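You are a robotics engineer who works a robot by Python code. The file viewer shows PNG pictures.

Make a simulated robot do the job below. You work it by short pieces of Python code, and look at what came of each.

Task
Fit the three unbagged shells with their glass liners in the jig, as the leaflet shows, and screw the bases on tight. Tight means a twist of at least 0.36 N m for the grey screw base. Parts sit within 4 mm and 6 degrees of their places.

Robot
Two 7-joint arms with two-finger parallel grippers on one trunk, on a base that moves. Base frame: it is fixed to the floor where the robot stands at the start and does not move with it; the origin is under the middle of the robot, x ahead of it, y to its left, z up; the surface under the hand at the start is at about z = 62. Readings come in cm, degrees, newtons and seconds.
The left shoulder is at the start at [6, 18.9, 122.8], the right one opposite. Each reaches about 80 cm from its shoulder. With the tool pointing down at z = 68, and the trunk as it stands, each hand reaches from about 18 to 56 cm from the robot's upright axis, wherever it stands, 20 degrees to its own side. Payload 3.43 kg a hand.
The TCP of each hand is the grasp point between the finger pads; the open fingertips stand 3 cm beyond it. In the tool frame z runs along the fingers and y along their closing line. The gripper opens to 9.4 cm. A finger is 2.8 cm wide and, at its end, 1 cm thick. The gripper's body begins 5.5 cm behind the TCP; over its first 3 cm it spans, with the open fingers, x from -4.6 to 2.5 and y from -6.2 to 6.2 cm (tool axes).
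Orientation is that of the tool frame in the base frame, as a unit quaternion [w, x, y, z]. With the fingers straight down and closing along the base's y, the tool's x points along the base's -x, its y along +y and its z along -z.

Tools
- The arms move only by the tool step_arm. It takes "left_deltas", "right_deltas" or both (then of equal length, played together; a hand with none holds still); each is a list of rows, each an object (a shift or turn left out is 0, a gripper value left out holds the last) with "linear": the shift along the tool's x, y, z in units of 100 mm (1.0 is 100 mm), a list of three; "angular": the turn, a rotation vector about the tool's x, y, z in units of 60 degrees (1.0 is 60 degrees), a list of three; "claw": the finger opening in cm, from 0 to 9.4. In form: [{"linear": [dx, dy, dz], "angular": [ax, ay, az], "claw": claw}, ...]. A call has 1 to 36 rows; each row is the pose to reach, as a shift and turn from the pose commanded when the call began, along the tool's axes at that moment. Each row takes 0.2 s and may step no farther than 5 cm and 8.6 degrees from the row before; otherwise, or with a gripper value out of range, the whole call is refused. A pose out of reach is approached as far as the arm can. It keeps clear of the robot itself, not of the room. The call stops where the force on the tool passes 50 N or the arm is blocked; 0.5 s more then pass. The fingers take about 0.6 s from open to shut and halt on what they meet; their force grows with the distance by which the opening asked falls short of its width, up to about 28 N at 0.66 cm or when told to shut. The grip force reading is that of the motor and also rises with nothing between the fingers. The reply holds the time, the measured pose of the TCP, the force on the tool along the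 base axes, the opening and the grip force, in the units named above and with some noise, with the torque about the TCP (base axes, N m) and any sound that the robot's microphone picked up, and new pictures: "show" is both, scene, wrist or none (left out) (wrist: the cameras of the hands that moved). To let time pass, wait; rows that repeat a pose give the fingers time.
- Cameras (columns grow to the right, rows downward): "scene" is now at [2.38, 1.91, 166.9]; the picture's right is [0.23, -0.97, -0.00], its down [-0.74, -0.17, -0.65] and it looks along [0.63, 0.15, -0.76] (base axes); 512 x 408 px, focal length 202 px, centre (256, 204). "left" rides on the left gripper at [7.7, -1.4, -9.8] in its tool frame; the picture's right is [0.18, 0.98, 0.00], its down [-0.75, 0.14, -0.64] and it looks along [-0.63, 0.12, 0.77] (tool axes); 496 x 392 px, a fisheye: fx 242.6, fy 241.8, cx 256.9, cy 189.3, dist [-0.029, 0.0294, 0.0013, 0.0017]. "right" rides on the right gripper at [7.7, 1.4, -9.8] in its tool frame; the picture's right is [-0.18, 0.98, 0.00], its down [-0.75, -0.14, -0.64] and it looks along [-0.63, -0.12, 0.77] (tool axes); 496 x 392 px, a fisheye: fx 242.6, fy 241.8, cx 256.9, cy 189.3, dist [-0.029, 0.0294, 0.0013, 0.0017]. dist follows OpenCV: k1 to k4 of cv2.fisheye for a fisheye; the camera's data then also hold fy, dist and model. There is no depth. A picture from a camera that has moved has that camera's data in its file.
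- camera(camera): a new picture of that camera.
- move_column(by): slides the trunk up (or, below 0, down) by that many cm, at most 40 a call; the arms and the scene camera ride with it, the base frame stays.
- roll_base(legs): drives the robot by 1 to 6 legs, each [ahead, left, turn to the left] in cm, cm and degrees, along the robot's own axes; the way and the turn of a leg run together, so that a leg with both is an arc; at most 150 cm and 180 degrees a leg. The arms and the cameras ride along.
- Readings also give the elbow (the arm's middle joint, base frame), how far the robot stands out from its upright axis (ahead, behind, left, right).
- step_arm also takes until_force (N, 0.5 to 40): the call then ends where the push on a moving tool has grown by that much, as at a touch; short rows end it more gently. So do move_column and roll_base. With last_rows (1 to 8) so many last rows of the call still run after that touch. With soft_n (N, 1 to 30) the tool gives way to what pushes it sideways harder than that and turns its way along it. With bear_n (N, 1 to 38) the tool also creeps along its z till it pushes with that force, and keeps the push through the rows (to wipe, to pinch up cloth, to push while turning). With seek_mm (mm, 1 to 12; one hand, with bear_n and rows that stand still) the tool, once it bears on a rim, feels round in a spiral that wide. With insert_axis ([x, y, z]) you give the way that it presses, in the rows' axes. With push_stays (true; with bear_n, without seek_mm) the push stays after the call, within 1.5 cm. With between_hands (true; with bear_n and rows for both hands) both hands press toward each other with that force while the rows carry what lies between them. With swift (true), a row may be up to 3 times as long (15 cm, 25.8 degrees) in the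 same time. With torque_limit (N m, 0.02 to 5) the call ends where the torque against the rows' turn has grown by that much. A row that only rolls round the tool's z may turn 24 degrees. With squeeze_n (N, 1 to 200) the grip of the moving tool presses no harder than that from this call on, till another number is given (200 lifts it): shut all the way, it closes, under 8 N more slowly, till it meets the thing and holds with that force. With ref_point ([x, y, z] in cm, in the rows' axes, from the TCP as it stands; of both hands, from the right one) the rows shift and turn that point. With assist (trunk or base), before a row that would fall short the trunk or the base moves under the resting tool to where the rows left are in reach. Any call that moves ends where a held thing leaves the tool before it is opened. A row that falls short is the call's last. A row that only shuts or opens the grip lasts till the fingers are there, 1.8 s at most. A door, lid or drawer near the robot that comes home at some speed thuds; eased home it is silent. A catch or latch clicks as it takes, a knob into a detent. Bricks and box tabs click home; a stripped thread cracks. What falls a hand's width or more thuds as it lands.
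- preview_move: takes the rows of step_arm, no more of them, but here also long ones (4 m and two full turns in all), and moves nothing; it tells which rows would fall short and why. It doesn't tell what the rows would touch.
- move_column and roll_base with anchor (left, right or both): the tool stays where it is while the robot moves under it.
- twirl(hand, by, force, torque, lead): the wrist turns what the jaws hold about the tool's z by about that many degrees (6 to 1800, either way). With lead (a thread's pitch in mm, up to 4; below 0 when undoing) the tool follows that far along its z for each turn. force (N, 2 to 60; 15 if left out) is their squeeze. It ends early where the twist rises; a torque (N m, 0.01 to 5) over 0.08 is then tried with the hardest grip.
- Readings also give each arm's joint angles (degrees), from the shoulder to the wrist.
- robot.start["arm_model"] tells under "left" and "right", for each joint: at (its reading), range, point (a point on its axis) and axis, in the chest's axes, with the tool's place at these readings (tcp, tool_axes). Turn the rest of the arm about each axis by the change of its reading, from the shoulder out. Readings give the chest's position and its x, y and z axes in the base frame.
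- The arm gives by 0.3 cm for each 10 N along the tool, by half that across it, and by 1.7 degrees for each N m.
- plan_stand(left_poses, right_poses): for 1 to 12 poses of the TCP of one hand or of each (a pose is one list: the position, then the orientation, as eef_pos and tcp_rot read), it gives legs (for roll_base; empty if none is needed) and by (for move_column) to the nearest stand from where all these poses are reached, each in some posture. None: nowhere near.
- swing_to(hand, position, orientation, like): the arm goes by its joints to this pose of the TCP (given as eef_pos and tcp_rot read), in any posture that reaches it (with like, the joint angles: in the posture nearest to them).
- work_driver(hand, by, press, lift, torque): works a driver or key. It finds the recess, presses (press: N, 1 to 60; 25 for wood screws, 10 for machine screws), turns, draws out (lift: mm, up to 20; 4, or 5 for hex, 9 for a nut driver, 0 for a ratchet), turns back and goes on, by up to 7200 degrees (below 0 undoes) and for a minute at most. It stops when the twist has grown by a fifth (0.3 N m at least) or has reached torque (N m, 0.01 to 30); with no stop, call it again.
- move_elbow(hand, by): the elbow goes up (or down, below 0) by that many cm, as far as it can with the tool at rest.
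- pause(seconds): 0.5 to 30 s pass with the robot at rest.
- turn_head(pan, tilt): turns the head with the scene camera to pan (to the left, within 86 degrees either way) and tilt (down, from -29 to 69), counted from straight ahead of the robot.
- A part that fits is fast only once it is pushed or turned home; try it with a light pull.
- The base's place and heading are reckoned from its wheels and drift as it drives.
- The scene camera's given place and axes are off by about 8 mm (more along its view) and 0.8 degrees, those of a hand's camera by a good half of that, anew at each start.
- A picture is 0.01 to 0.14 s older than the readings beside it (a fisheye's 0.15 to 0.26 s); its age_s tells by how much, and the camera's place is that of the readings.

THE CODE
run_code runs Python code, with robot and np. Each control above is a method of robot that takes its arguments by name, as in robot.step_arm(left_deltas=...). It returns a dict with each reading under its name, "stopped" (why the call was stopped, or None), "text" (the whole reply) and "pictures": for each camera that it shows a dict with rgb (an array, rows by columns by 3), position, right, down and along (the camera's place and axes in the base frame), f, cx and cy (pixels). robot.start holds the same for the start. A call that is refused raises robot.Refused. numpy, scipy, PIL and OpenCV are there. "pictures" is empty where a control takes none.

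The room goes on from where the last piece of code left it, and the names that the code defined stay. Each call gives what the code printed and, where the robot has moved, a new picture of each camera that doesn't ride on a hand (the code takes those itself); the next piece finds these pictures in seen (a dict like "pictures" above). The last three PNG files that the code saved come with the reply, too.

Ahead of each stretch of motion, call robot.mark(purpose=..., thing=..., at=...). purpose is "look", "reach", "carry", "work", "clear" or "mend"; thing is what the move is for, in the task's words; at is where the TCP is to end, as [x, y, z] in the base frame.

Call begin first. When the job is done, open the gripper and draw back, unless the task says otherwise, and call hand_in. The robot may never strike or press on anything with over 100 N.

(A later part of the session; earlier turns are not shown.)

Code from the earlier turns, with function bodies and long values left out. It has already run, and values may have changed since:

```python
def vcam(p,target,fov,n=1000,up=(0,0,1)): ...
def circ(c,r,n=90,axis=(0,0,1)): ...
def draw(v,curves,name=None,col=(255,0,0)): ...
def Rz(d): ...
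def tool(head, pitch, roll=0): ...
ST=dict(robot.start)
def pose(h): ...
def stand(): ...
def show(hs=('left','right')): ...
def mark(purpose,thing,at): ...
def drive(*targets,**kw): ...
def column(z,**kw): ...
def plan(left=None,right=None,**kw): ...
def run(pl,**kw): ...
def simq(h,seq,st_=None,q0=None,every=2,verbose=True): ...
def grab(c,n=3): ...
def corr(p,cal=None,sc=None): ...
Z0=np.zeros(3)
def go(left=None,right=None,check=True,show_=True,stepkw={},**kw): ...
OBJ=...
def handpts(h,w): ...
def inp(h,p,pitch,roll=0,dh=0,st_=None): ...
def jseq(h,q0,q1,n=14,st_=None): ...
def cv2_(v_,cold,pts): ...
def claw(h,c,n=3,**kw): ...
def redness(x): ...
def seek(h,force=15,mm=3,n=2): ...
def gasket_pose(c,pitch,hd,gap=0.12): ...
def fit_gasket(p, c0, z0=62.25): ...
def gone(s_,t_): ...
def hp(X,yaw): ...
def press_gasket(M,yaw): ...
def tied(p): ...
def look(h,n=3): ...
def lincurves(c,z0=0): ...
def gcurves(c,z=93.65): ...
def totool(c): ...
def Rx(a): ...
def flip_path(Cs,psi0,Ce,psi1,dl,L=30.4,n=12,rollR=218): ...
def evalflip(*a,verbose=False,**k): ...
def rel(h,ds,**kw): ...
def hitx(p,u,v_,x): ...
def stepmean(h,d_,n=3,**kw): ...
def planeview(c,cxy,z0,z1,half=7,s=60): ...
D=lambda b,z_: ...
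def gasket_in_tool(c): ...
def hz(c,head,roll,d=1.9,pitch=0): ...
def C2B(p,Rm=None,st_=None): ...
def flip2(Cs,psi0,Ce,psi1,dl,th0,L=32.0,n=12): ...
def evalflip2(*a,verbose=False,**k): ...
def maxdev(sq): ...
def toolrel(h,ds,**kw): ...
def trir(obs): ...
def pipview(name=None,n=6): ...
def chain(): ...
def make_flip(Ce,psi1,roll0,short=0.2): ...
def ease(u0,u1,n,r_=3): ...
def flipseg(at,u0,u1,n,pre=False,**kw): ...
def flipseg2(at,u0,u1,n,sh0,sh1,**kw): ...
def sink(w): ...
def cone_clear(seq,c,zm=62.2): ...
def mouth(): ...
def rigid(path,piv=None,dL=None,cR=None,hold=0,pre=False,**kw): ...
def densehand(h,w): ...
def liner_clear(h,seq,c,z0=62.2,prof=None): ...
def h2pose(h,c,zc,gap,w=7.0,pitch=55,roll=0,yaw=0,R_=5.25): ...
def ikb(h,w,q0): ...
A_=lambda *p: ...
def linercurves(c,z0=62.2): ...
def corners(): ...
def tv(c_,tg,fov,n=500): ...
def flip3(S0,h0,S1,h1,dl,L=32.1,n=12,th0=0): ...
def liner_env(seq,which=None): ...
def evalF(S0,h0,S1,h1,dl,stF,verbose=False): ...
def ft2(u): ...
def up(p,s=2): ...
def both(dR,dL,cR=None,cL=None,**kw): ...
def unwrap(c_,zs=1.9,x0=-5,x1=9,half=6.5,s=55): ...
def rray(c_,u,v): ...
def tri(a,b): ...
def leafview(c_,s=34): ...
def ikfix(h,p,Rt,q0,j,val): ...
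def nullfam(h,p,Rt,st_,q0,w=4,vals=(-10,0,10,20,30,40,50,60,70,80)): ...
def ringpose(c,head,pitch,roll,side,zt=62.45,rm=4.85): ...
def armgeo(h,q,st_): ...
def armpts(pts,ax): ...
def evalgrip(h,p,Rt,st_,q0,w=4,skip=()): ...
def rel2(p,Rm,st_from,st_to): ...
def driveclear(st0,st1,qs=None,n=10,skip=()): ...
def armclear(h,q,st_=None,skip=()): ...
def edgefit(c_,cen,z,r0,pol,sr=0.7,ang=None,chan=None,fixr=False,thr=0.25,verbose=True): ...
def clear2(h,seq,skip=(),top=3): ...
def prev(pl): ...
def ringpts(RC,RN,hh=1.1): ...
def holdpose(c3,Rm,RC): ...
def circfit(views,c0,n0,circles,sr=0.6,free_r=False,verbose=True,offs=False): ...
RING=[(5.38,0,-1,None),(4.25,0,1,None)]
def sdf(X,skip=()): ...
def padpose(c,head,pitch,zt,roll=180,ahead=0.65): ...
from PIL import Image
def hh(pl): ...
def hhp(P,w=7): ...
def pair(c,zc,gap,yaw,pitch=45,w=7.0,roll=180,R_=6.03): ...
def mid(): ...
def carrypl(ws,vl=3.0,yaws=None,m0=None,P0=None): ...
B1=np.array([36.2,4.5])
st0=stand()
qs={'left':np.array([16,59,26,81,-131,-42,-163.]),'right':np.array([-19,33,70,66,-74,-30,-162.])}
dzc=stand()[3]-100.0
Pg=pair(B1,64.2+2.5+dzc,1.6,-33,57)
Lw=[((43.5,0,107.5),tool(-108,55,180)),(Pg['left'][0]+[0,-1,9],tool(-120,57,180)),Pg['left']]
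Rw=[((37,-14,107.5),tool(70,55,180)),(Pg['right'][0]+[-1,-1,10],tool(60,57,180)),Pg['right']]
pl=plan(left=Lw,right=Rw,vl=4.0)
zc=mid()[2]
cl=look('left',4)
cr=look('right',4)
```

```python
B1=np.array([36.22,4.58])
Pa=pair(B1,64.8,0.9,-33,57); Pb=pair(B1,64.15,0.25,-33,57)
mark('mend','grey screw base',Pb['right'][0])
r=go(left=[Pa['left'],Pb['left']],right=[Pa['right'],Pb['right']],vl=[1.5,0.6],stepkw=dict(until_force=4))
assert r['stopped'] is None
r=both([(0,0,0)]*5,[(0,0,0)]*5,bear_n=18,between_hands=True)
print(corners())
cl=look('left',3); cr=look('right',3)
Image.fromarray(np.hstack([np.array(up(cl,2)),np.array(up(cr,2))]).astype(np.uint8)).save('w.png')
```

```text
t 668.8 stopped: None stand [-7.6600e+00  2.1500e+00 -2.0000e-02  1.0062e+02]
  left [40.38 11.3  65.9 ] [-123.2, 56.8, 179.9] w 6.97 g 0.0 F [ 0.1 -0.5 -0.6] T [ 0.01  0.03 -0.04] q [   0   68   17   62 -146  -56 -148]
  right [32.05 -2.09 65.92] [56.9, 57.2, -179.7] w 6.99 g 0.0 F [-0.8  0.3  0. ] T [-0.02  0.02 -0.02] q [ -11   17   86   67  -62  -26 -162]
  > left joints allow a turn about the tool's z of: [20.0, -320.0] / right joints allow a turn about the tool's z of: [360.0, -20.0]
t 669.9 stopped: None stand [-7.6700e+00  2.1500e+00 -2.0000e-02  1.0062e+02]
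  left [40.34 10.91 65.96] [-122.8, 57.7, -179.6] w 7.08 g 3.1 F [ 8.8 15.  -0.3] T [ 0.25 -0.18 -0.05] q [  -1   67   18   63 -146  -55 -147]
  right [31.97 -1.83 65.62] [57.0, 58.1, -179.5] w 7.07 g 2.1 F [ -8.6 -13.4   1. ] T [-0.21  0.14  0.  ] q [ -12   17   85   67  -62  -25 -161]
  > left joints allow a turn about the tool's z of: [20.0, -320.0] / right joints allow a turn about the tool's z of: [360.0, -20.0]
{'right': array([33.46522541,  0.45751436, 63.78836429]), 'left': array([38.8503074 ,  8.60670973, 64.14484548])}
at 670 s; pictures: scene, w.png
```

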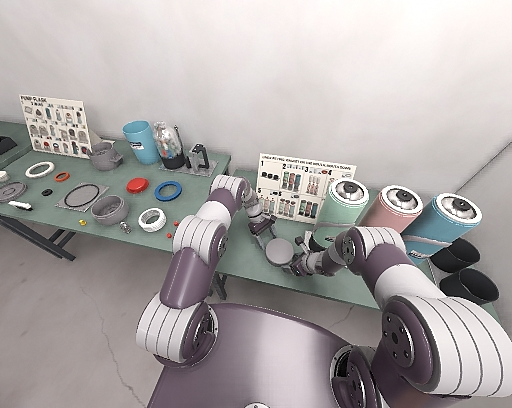

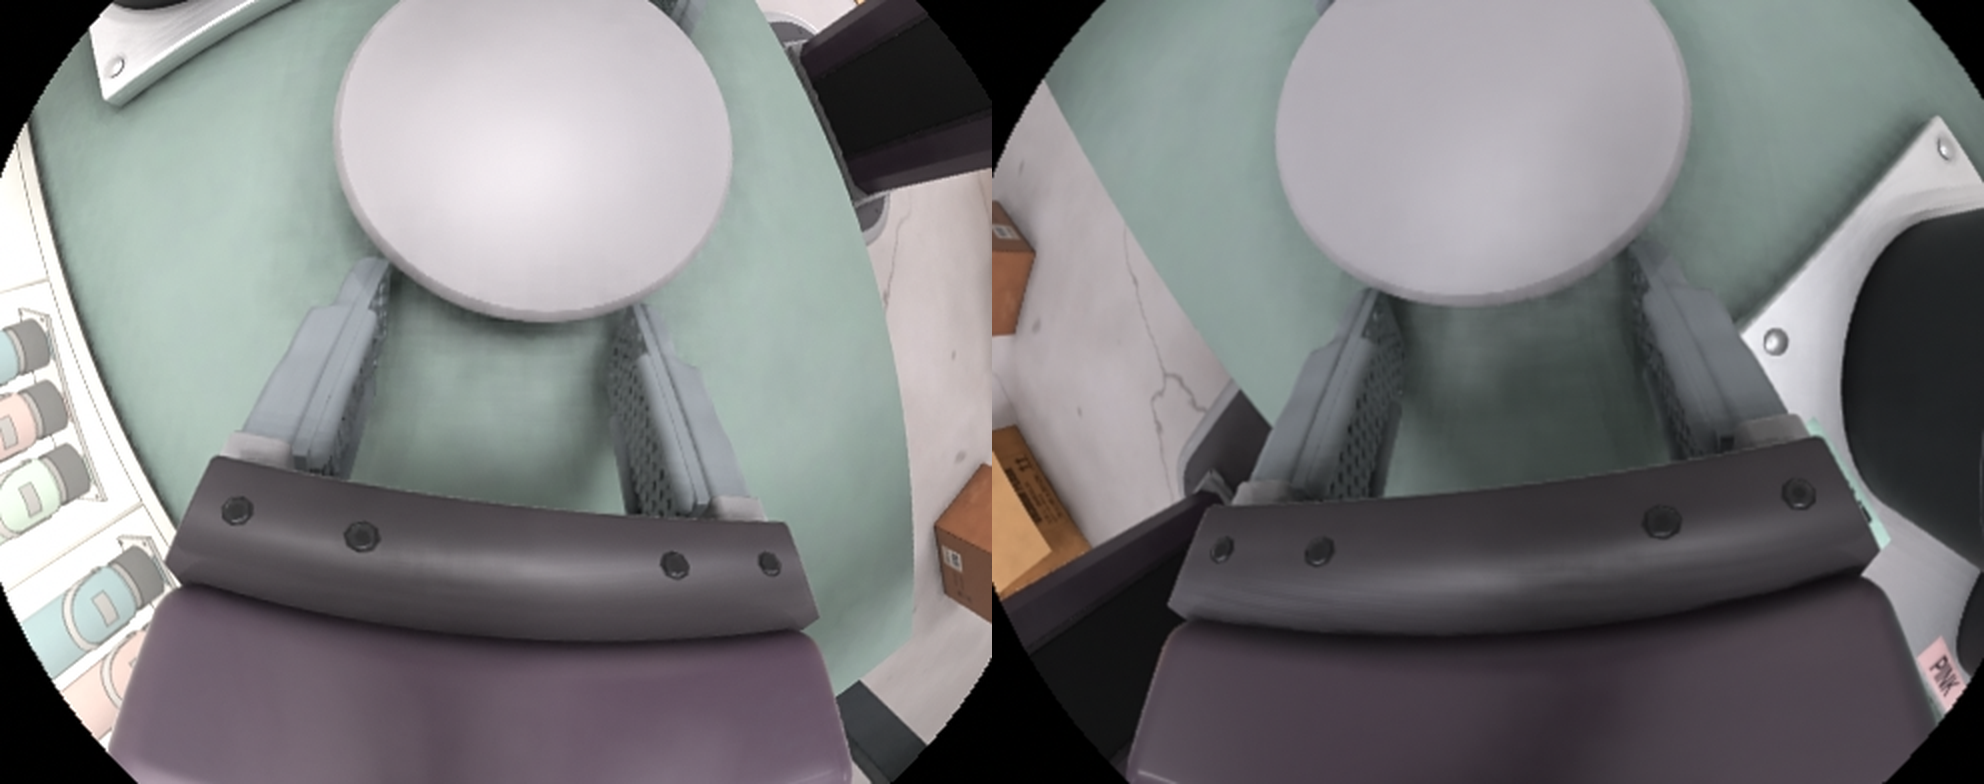

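```python
mark('carry','grey screw base',pose('right')[0]+[7.8,-17.8,39.9])
r=column(stand()[3]+39.9); show(); print(mid())
cl=look('left',4); cr=look('right',4)
Image.fromarray(np.hstack([np.array(up(cl,2)),np.array(up(cr,2))]).astype(np.uint8)).save('w.png')
m=mid()
for c_ in (cl,cr):
    for z in (1.1,1.4,1.7): edgefit(c_,m,m[2]+z,5.9,-1,sr=0.6,chan=[1,-1,0.3])
```

```text
t 675.7 stopped: None stand [-7.5700e+00  2.2800e+00 -2.0000e-02  1.3971e+02]
  left [ 40.36  10.93 105.8 ] [-122.9, 57.7, -179.6] w 7.11 g 3.7 F [ 7.8 15.2  0.1] T [ 0.25 -0.13 -0.11] q [  -1   67   16   66 -146  -55 -148]
  right [ 32.01  -1.73 105.47] [56.8, 58.2, -179.5] w 7.08 g 3.2 F [ -9.1 -15.    0.1] T [-0.34  0.19 -0.08] q [ -12   17   83   69  -62  -25 -161]
[ 36.19052531   4.59191396 103.80766509]
c [36.02  4.43] r 6.14 inl 54 / 90
c [36.12  4.53] r 6.0 inl 55 / 90
c [36.22  4.63] r 5.86 inl 55 / 90
c [36.36  4.62] r 6.11 inl 50 / 90
c [36.3   4.48] r 5.96 inl 50 / 90
c [36.24  4.33] r 5.81 inl 50 / 90
at 676 s; pictures: scene, w.png
```

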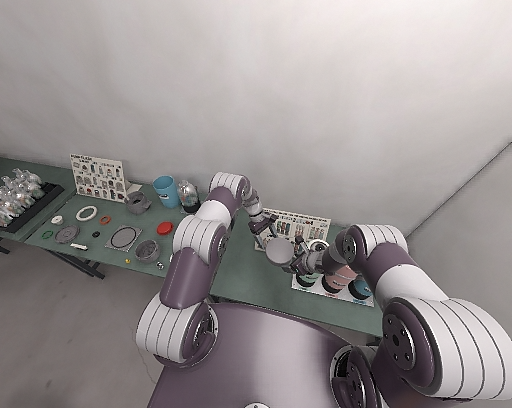

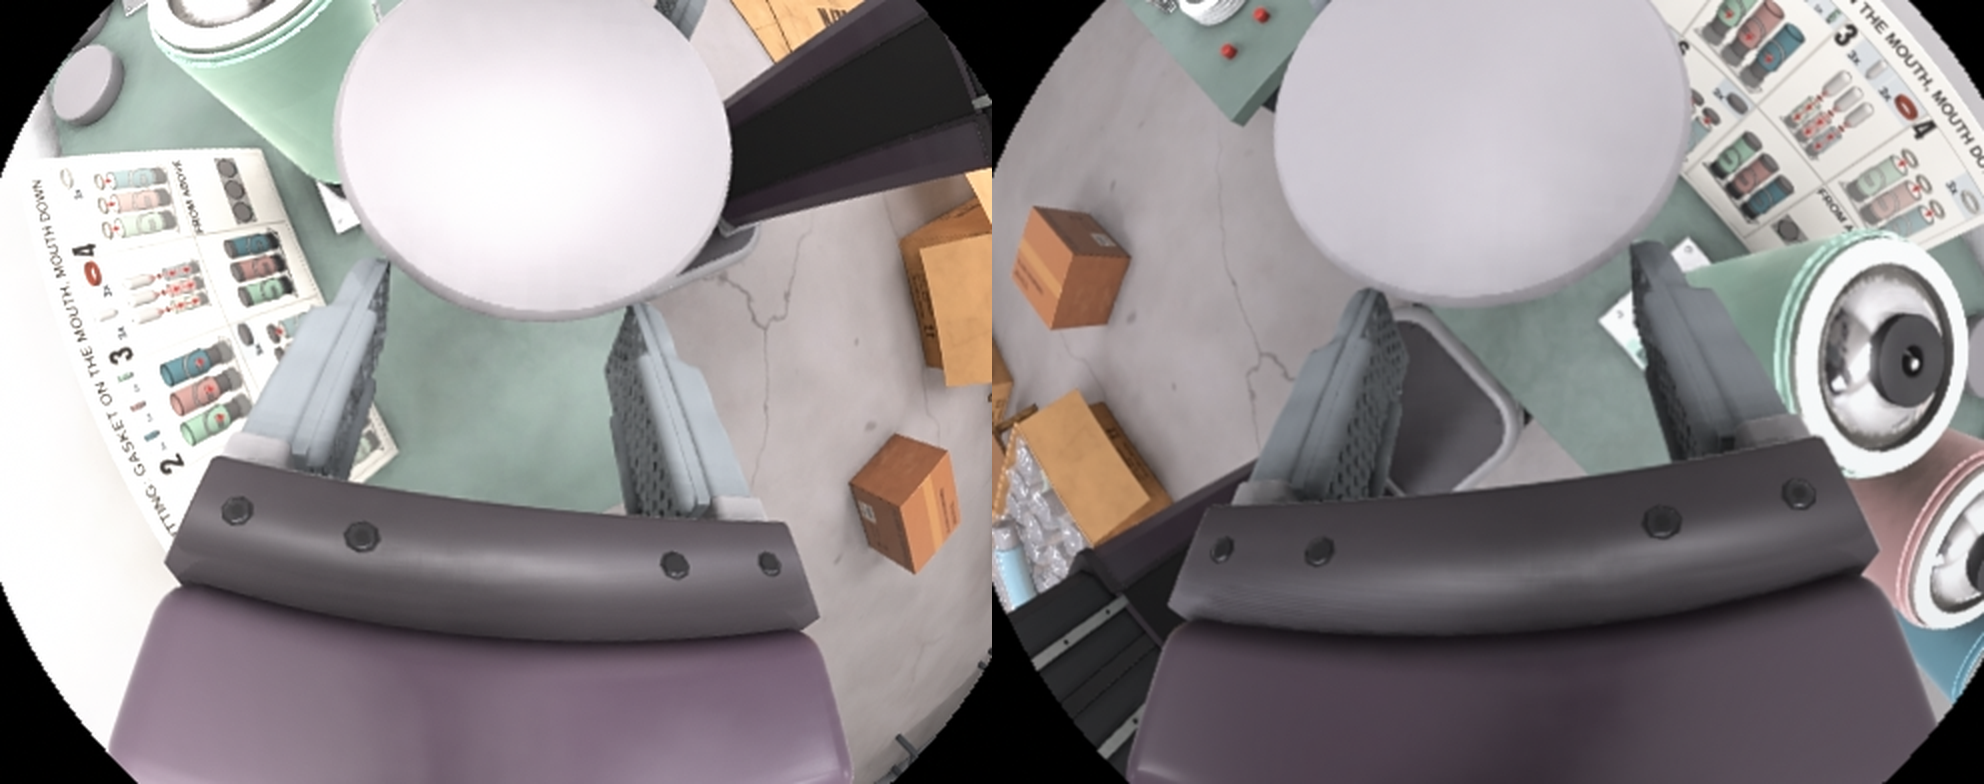

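```python
cM,_=circfit([cr],np.array([44.0,-13.25,99.0]),np.array([0,0,1.]),RING)
cP,_=circfit([cr],np.array([44.25,-28.2,99.0]),np.array([0,0,1.]),RING)
edgefit(cr,cM,100.75,2.0,+1,sr=0.5); edgefit(cr,cM,99.0,4.25,+1,sr=0.4); edgefit(cr,cP,99.0,4.25,+1,sr=0.4)
BM=np.array([36.2,4.53,105.15])-mid(); print(BM)
st0=stand(); tgt=np.array([44.0,-13.25]); st1=(st0[0]+tgt[0]-36.2,st0[1]+tgt[1]-4.53,st0[2],st0[3])
print(driveclear(st0,st1,skip=('base1',)))
```

```text
centre [ 44.04 -13.02  98.89] tilt s,t deg [-0.   0.2] offs [] inl 131 / 141
centre [ 44.11 -27.25  99.33] tilt s,t deg [-1.8 -1. ] offs [] inl 68 / 72
c [ 43.72 -12.53] r 2.06 inl 43 / 90
c [ 43.98 -12.95] r 4.22 inl 90 / 90
c [ 44.05 -27.59] r 4.12 inl 46 / 90
[ 0.00947469 -0.06191396  1.34233491]
left drive [(4.4, 'hand', 'mint')] [(23.5, 'arm', 'mint')]
right drive [(2.2, 'hand', 'pipM')] [(19.6, 'arm', 'pipP')]
None
at 676 s; pictures: none, as the robot has not moved
```

```python
r=drive(st1[:3]); show(); print(mid()+BM)
cl=look('left',4); cr=look('right',4); sc=corr(grab('scene',6),sc=Z0)
Image.fromarray(np.hstack([np.array(up(cl,2)),np.array(up(cr,2))]).astype(np.uint8)).save('w.png')
v=vcam(sc,np.array([44,-15,100.]),24,n=900); Image.fromarray(v['rgb'].astype(np.uint8)).save('v.png')
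for c_ in (cl,cr):
    try:
        circfit([c_],np.array([44.25,-28.2,99.0]),np.array([0,0,1.]),RING); edgefit(c_,(44.25,-28.2),99.0,4.25,+1,sr=0.6,fixr=True)
    except Exception as e: print(e)
```

```text
t 683.1 stopped: None stand [ 1.0200e+00 -1.4850e+01 -1.3000e-01  1.3961e+02]
  left [ 48.79  -6.43 105.96] [-122.9, 57.7, -179.5] w 7.11 g 3.5 F [ 9.7 16.1  0.2] T [ 0.26 -0.17 -0.11] q [  -1   67   16   66 -146  -55 -148]
  right [ 40.4  -19.07 105.48] [56.6, 58.3, -179.5] w 7.09 g 3.9 F [ -8.9 -15.7  -1.4] T [-0.31  0.2  -0.07] q [ -12   16   83   69  -61  -25 -161]
[ 44.60772804 -12.82730774 105.23311131]
centre [ 45.06 -13.21 118.39] tilt s,t deg [ 34.1 -18.6] offs [] inl 5 / 10
c [ 44.25 -28.2 ] r 4.25 inl 0 / 90
centre [ 44.13 -28.2   98.79] tilt s,t deg [-1.9 -0.2] offs [] inl 54 / 60
c [ 44.11 -28.14] r 4.25 inl 31 / 90
at 683 s; pictures: scene, w.png, v.png
```

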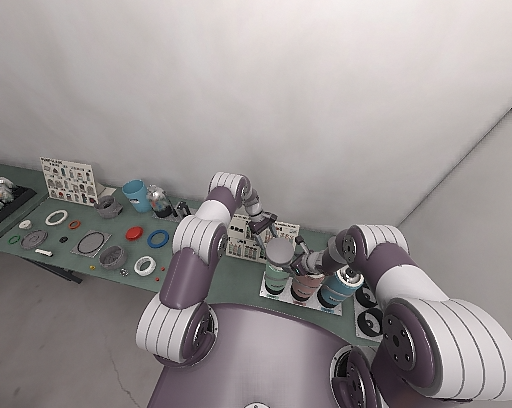

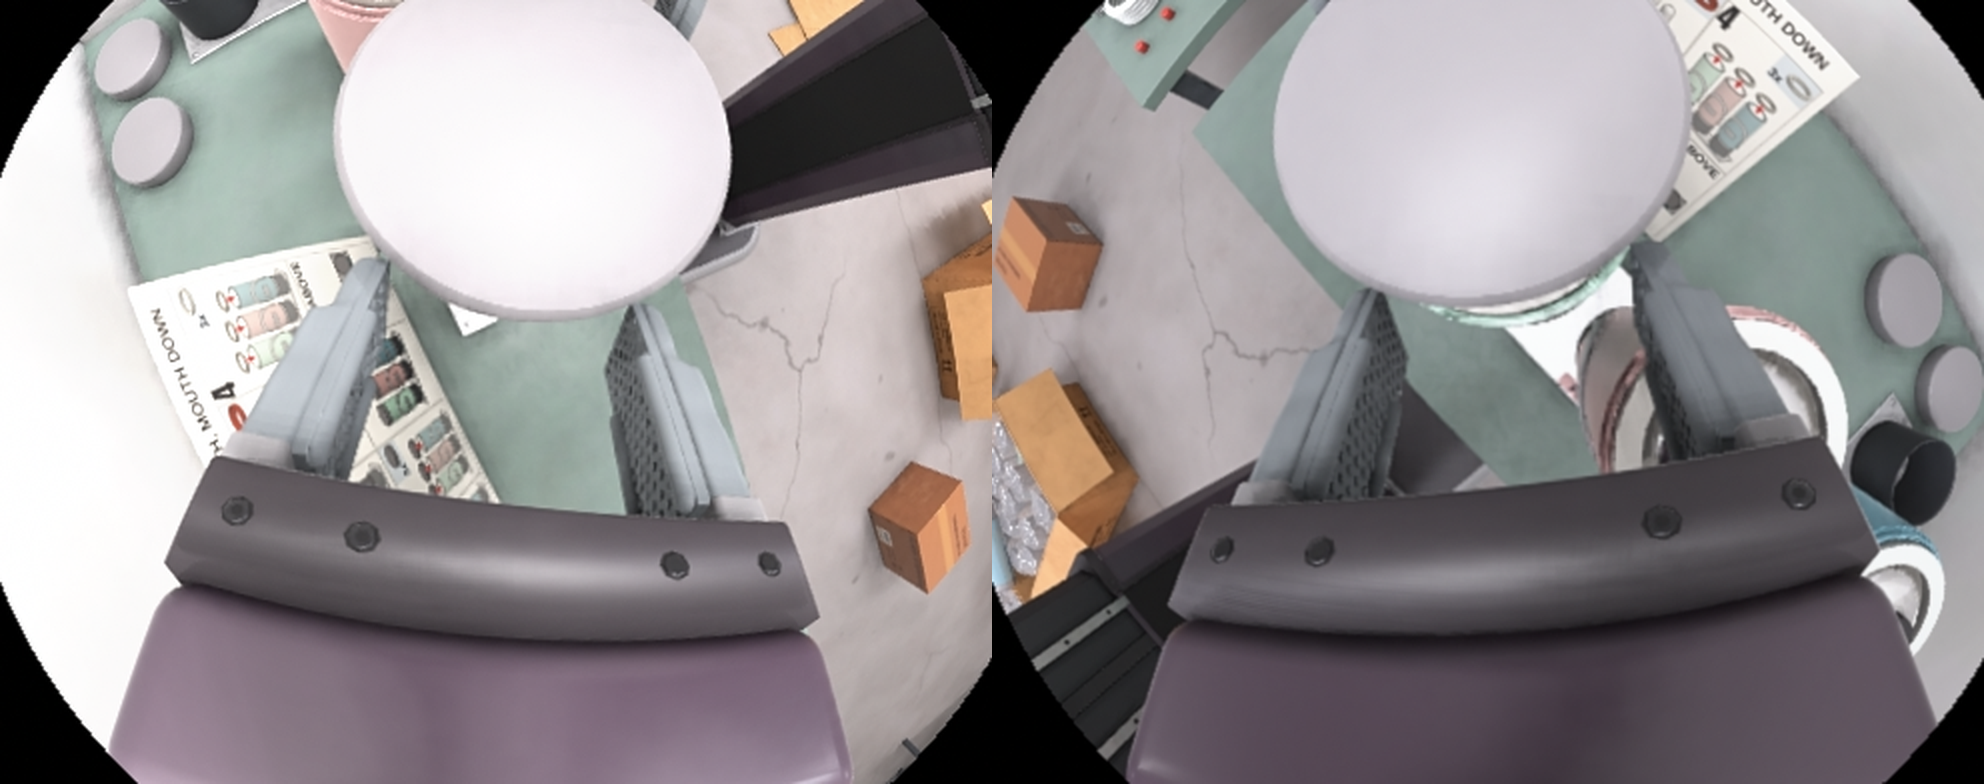

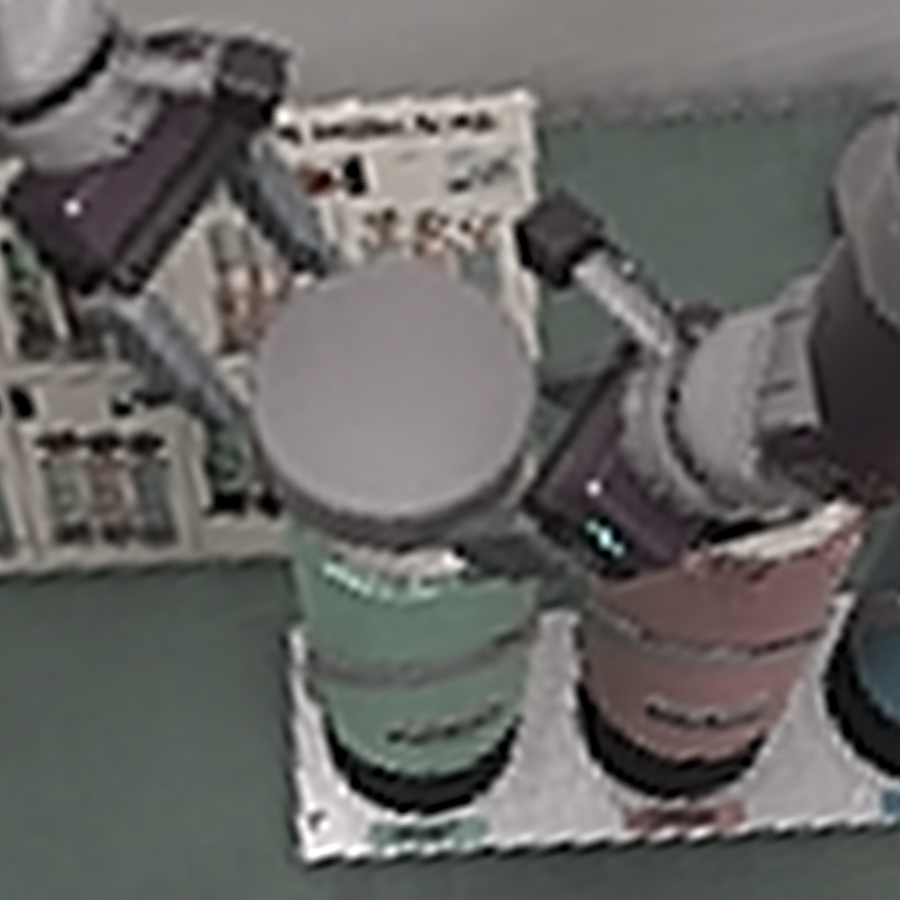

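```python
v=vcam(cr,np.array([43,-20,99.]),70,n=1000,up=(0,1,0))
cv=[circ(np.array([43.9,-13.25,99.0]),5.38),circ(np.array([43.9,-13.25,98.3]),5.72),circ(np.array([44.12,-28.17,99.0]),5.38),circ(np.array([44.12,-28.17,98.3]),5.72)]
draw(v,cv,name='v.png')
angs=np.arange(205,290,3)
edgefit(cr,(43.9,-13.25),99.0,5.38,-1,sr=0.35,ang=angs,fixr=True,chan=[1,-0.3,0.3])
m=mid()
for c_ in (cl,cr): edgefit(c_,m,m[2]+1.35,5.9,-1,sr=0.6,chan=[1,-1,0.3])
```

```text
c [ 44.01 -13.36] r 5.38 inl 19 / 29
c [ 44.5  -12.85] r 6.04 inl 52 / 90
c [ 44.7 -12.9] r 5.95 inl 44 / 90
at 683 s; pictures: v.png
```

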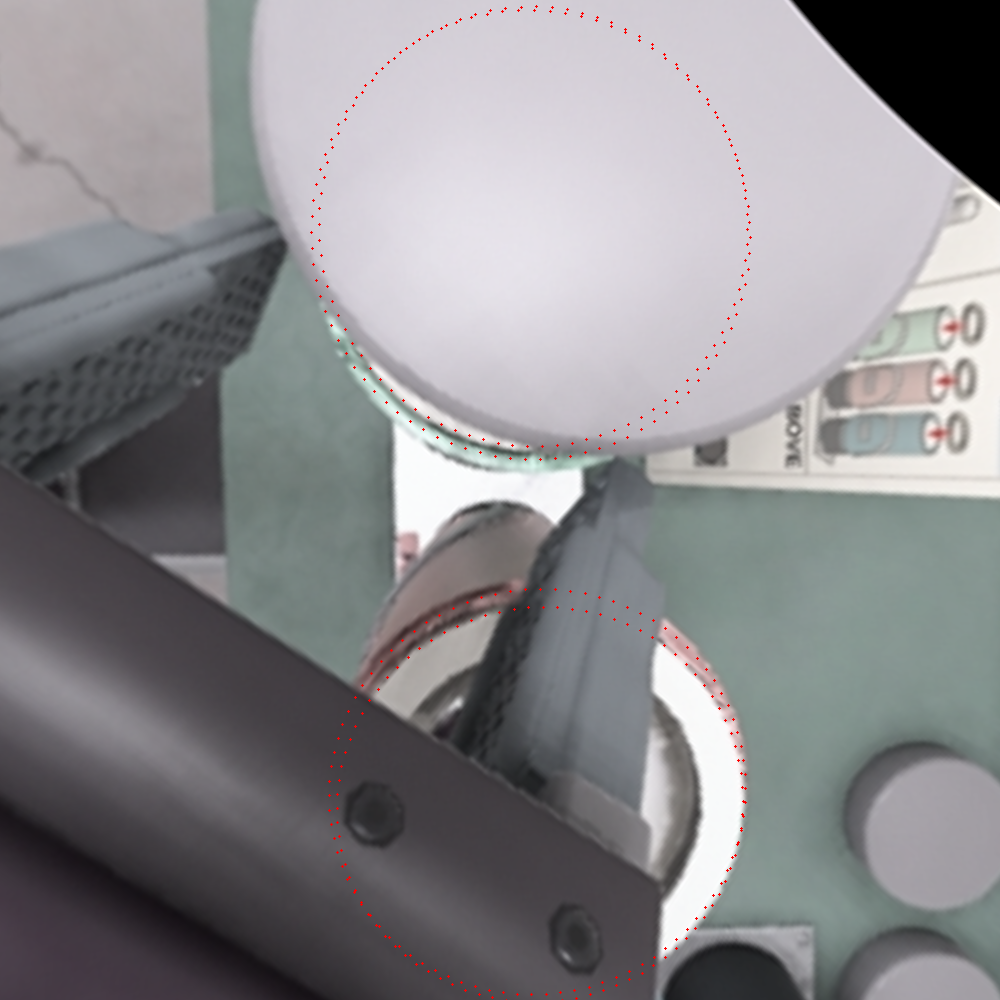

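```python
mark('carry','grey screw base',pose('right')[0]+[-0.68,-0.43,-2.6])
f=[0.1,0.3,0.55,0.8,0.95,1,1,1,1,1]; z=[0.03,0.15,0.4,0.75,1.15,1.55,1.95,2.3,2.52,2.6]
ds=[(-0.68*a,-0.43*a,-b) for a,b in zip(f,z)]
r=both(ds,ds,bear_n=18,between_hands=True); print(mid()+BM)
cl=look('left',4); cr=look('right',4); sc=corr(grab('scene',6),sc=Z0)
Image.fromarray(np.hstack([np.array(up(cl,2)),np.array(up(cr,2))]).astype(np.uint8)).save('w.png')
m=mid()
for c_ in (cl,cr): edgefit(c_,m,m[2]+1.35,5.9,-1,sr=0.6,chan=[1,-1,0.3])
circfit([cr],np.array([44.25,-28.2,99.0]),np.array([0,0,1.]),RING); edgefit(cr,(44.25,-28.2),99.0,4.25,+1,sr=0.6,fixr=True)
v=vcam(sc,np.array([44,-15,100.]),18,n=900); Image.fromarray(v['rgb'].astype(np.uint8)).save('v.png')
```

```text
t 685.5 stopped: None stand [ 9.6000e-01 -1.5040e+01 -1.3000e-01  1.3967e+02]
  left [ 48.16  -6.86 103.25] [-123.1, 57.8, -179.6] w 7.12 g 4.0 F [ 9.1 16.6  0.3] T [ 0.29 -0.15 -0.15] q [  -2   70   16   64 -145  -53 -149]
  right [ 39.74 -19.47 102.91] [56.6, 58.3, -179.5] w 7.09 g 3.4 F [ -9.4 -15.6  -1.3] T [-0.33  0.19 -0.14] q [ -12   20   87   64  -58  -26 -164]
  > left joints allow a turn about the tool's z of: [20.0, -320.0] / right joints allow a turn about the tool's z of: [360.0, -10.0]
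[ 43.96082871 -13.24087795 102.59146375]
c [ 43.9  -13.22] r 6.01 inl 51 / 90
c [ 44.06 -13.25] r 5.99 inl 43 / 90
centre [ 44.21 -28.36  98.57] tilt s,t deg [-2.3  1.2] offs [] inl 61 / 65
c [ 44.08 -28.21] r 4.25 inl 38 / 90
at 685 s; pictures: scene, w.png, v.png
```

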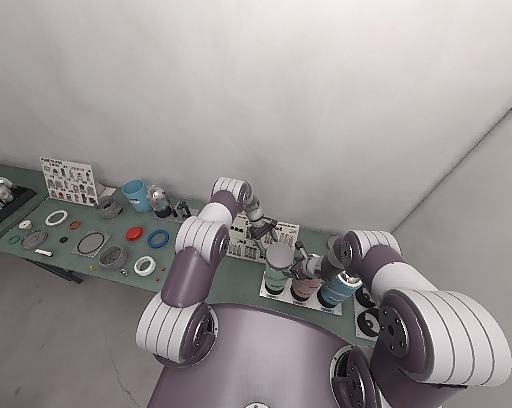

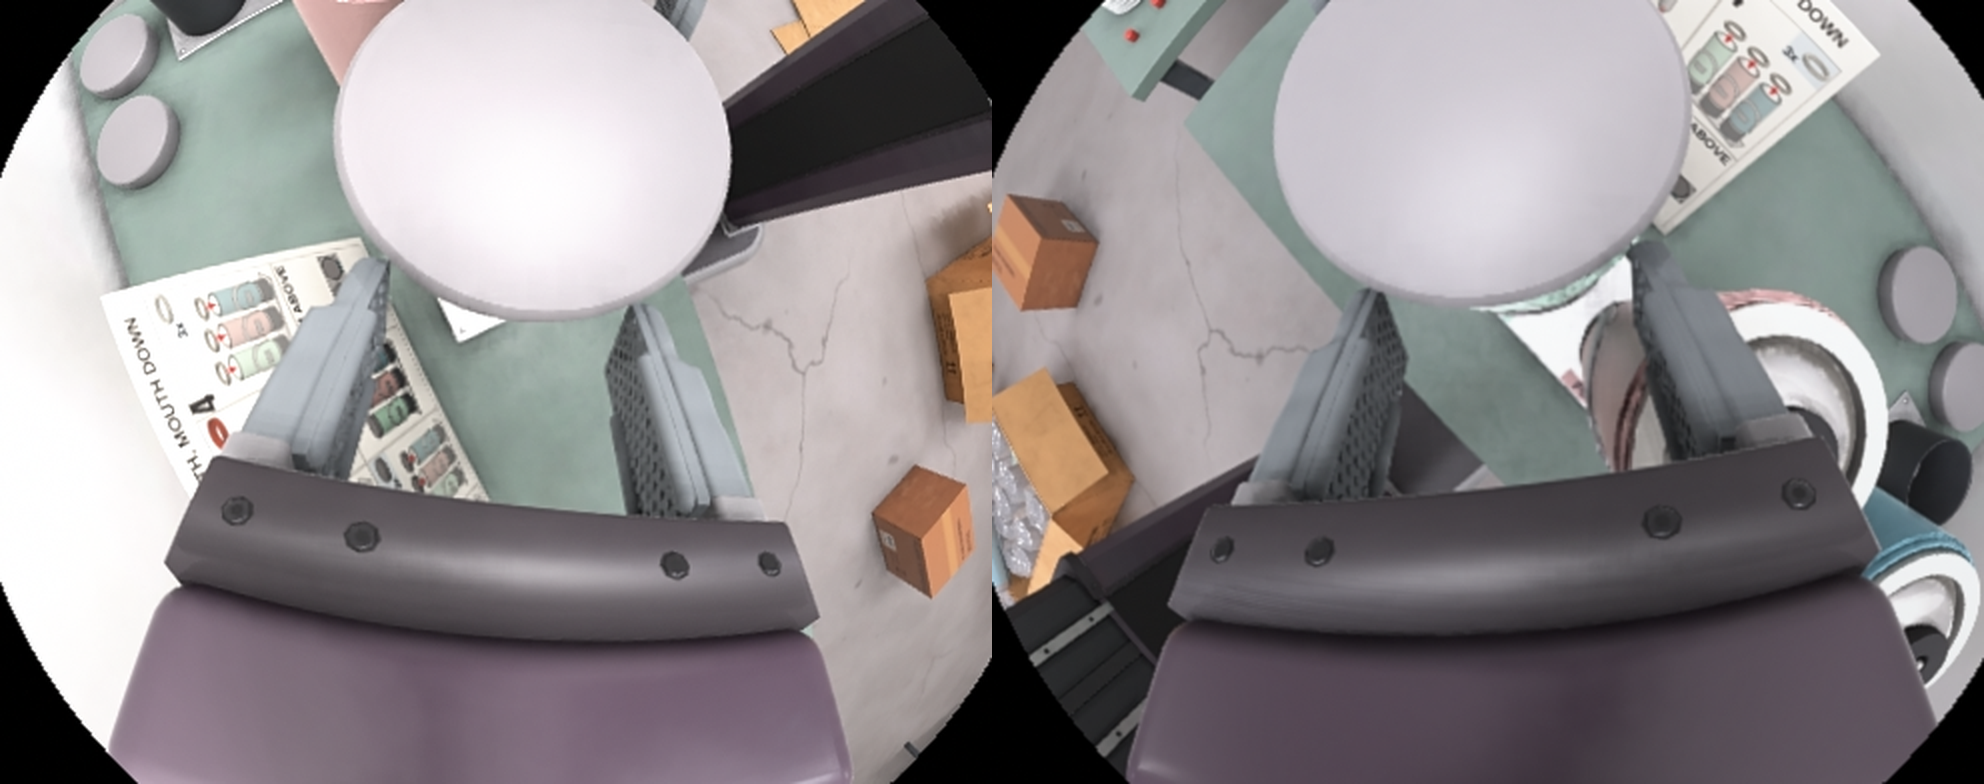

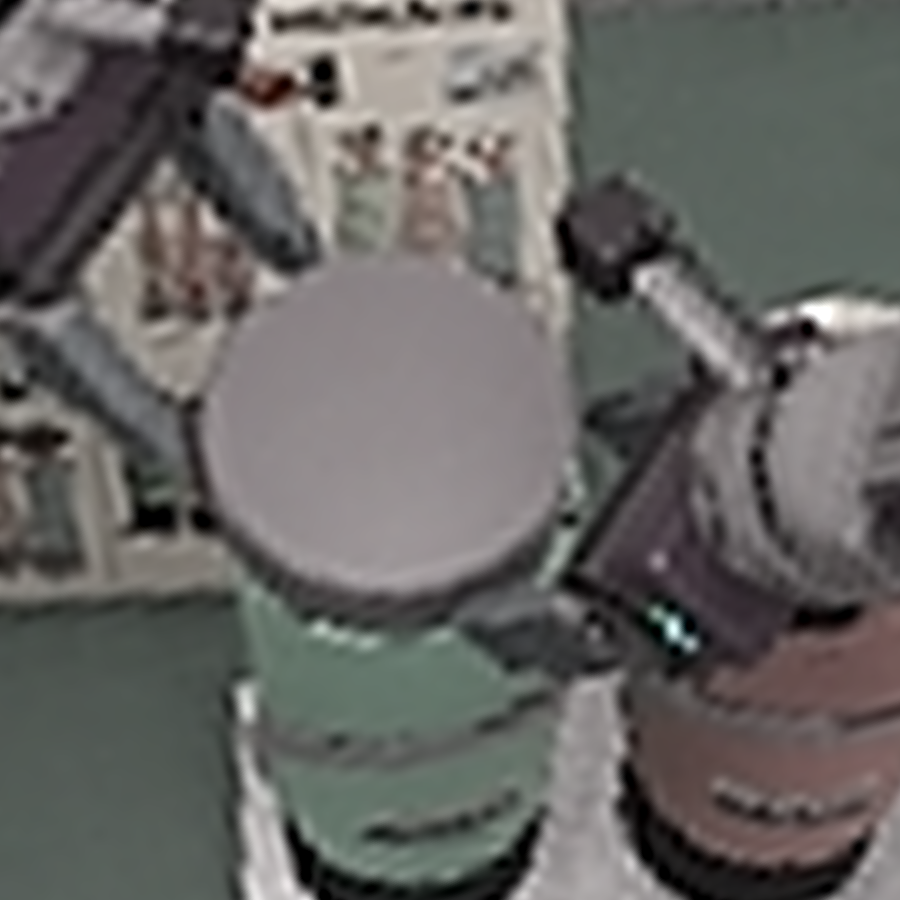

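```python
mark('carry','grey screw base',pose('right')[0]+[0,-0.08,-1.6])
ds=[(-0.02,-0.08*min(1,(i+1)/3),-0.15*(i+1)) for i in range(14)]
r=both(ds,ds,bear_n=18,between_hands=True,until_force=2.5); print(mid()+BM); print(r['text'][-500:])
cl=look('left',4); cr=look('right',4); sc=corr(grab('scene',6),sc=Z0)
Image.fromarray(np.hstack([np.array(up(cl,2)),np.array(up(cr,2))]).astype(np.uint8)).save('w.png')
m=mid()
for c_ in (cl,cr): edgefit(c_,m,m[2]+1.35,5.9,-1,sr=0.6,chan=[1,-1,0.3])
v=vcam(sc,np.array([44,-15,100.]),18,n=900); Image.fromarray(v['rgb'].astype(np.uint8)).save('v.png')
```

```text
t 687.4 stopped: stopped in row 7 (right hand): the force on the tool changed by as much as was asked; the commanded pose now lies on the row's line, as far along as the tool got stand [ 9.7000e-01 -1.5040e+01 -1.3000e-01  1.3967e+02]
  left [ 48.27  -6.95 102.59] [-123.2, 58.0, -179.6] w 7.01 g 0.7 F [1.3 2.6 0.9] T [ 0.04 -0.03 -0.02] q [  -2   71   16   63 -145  -53 -149]
  right [ 39.82 -19.72 101.97] [56.7, 58.6, -179.4] w 7.0 g 0.7 F [-2.  -3.6  0.5] T [-0.02  0.02 -0.03] q [ -11   22   87   62  -58  -26 -165]
  > left joints allow a turn about the tool's z of: [20.0, -320.0] / right joints allow a turn about the tool's z of: [360.0, -10.0] / stopped in row 7 (right hand): the force on the tool changed by as much as was asked; the commanded pose now lies on the row's line, as far along as the tool got
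[ 44.05733226 -13.40603507 101.78086101]
 joints allow a turn about the tool's z of: [360.0, -10.0]
trunk travel left (down, up): [-97.0, 2.0]
robot x, y, heading: [7.57, -13.19, 20.4]
stands out: [59.2, 25.4, 25.7, 26.6]
chest position: [7.71, -13.26, 139.67]
chest axes: [[0.9378, 0.3472, -0.0022], [-0.3472, 0.9378, -0.0002], [0.002, 0.0009, 1.0]]
head pan, tilt: [13.1, 49.7]
stopped in row 7 (right hand): the force on the tool changed by as much as was asked; the commanded pose now lies on the row's line, as far along as the tool got
c [ 43.94 -13.44] r 6.07 inl 52 / 90
c [ 44.16 -13.5 ] r 5.91 inl 48 / 90
at 687 s; pictures: scene, w.png, v.png
```

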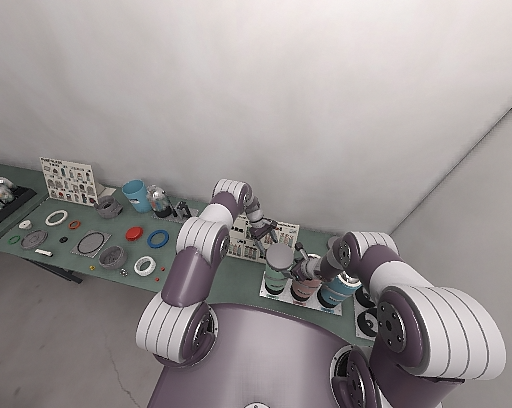

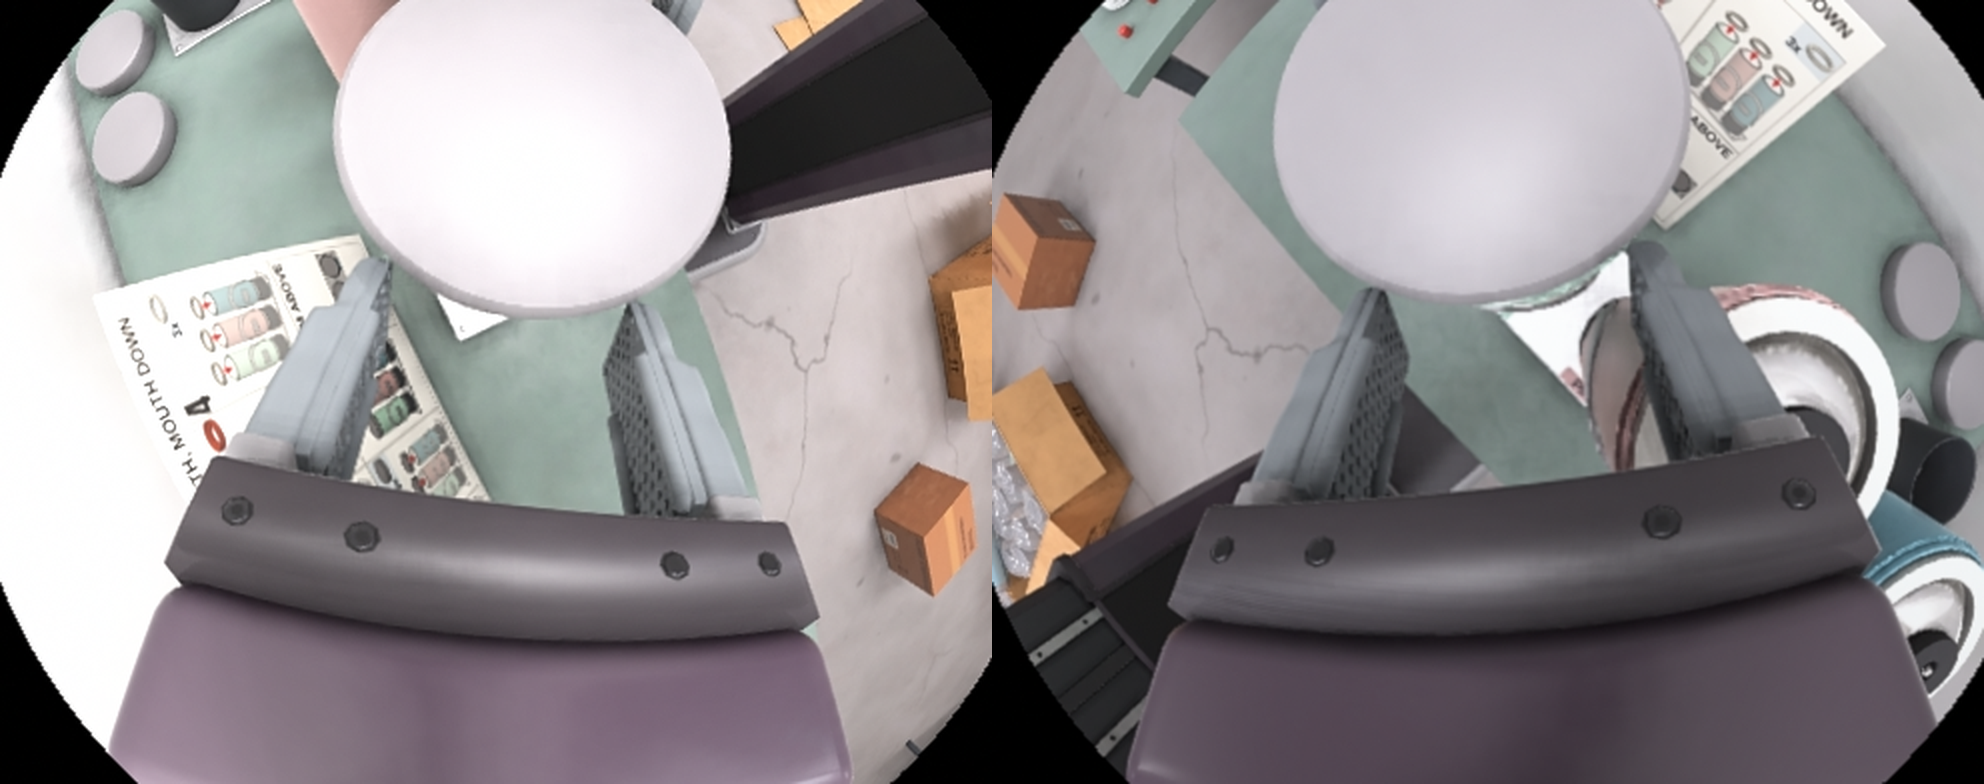

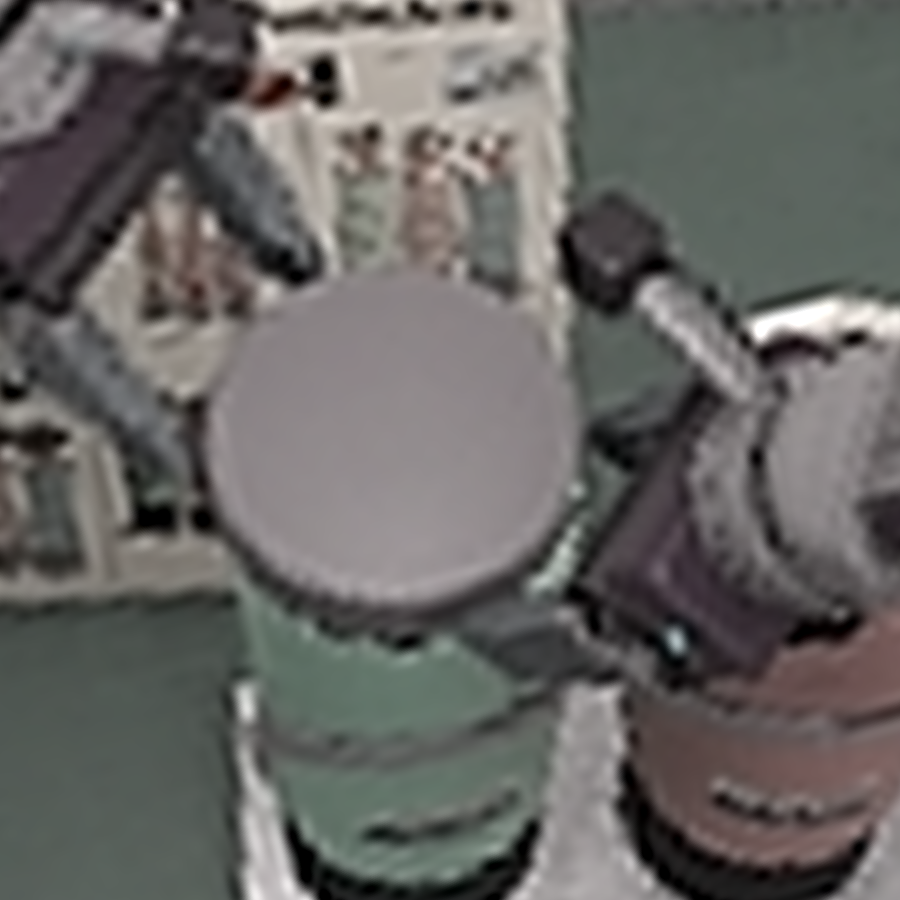

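```python
u=Rz(-33)@np.array([0,1.,0])
mark('clear','grey screw base',pose('right')[0]-2.2*u+[0,0,1.2])
k=[0.15,0.5,1.1,1.7,2.1,2.2]; z=[0,0.03,0.3,0.75,1.1,1.2]
r=both([-a*u+[0,0,b] for a,b in zip(k,z)],[a*u+[0,0,b] for a,b in zip(k,z)])
cl=look('left',4); cr=look('right',4); sc=corr(grab('scene',6),sc=Z0)
Image.fromarray(np.hstack([np.array(up(cl,2)),np.array(up(cr,2))]).astype(np.uint8)).save('w.png')
for c_ in (cl,cr):
    for z in (101.2,101.5,101.8): edgefit(c_,(44,-13.35),z,5.95,-1,sr=0.6,chan=[1,-1,0.3])
v=vcam(sc,np.array([44,-15,100.]),18,n=900); Image.fromarray(v['rgb'].astype(np.uint8)).save('v.png')
```

```text
t 688.8 stopped: None stand [ 9.3000e-01 -1.5050e+01 -1.3000e-01  1.3967e+02]
  left [ 49.47  -5.08 103.74] [-123.3, 57.7, -179.7] w 6.97 g 0.0 F [-0.  -0.1 -0.1] T [ 0.02 -0.02 -0.01] q [   1   72   15   62 -148  -56 -148]
  right [ 38.49 -21.39 103.25] [56.7, 58.2, -179.3] w 6.98 g 0.1 F [ 1.4 -1.1  0. ] T [0.01 0.03 0.02] q [  -8   17   89   66  -60  -27 -167]
  > left joints allow a turn about the tool's z of: [20.0, -320.0] / right joints allow a turn about the tool's z of: [360.0, -10.0]
c [ 43.95 -13.57] r 6.21 inl 40 / 90
c [ 44.06 -13.45] r 6.1 inl 41 / 90
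c [ 44.18 -13.31] r 5.96 inl 40 / 90
c [ 44.03 -13.47] r 6.02 inl 48 / 90
c [ 43.94 -13.63] r 5.89 inl 48 / 90
c [ 43.97 -13.8 ] r 5.84 inl 45 / 90
at 689 s; pictures: scene, w.png, v.png
```

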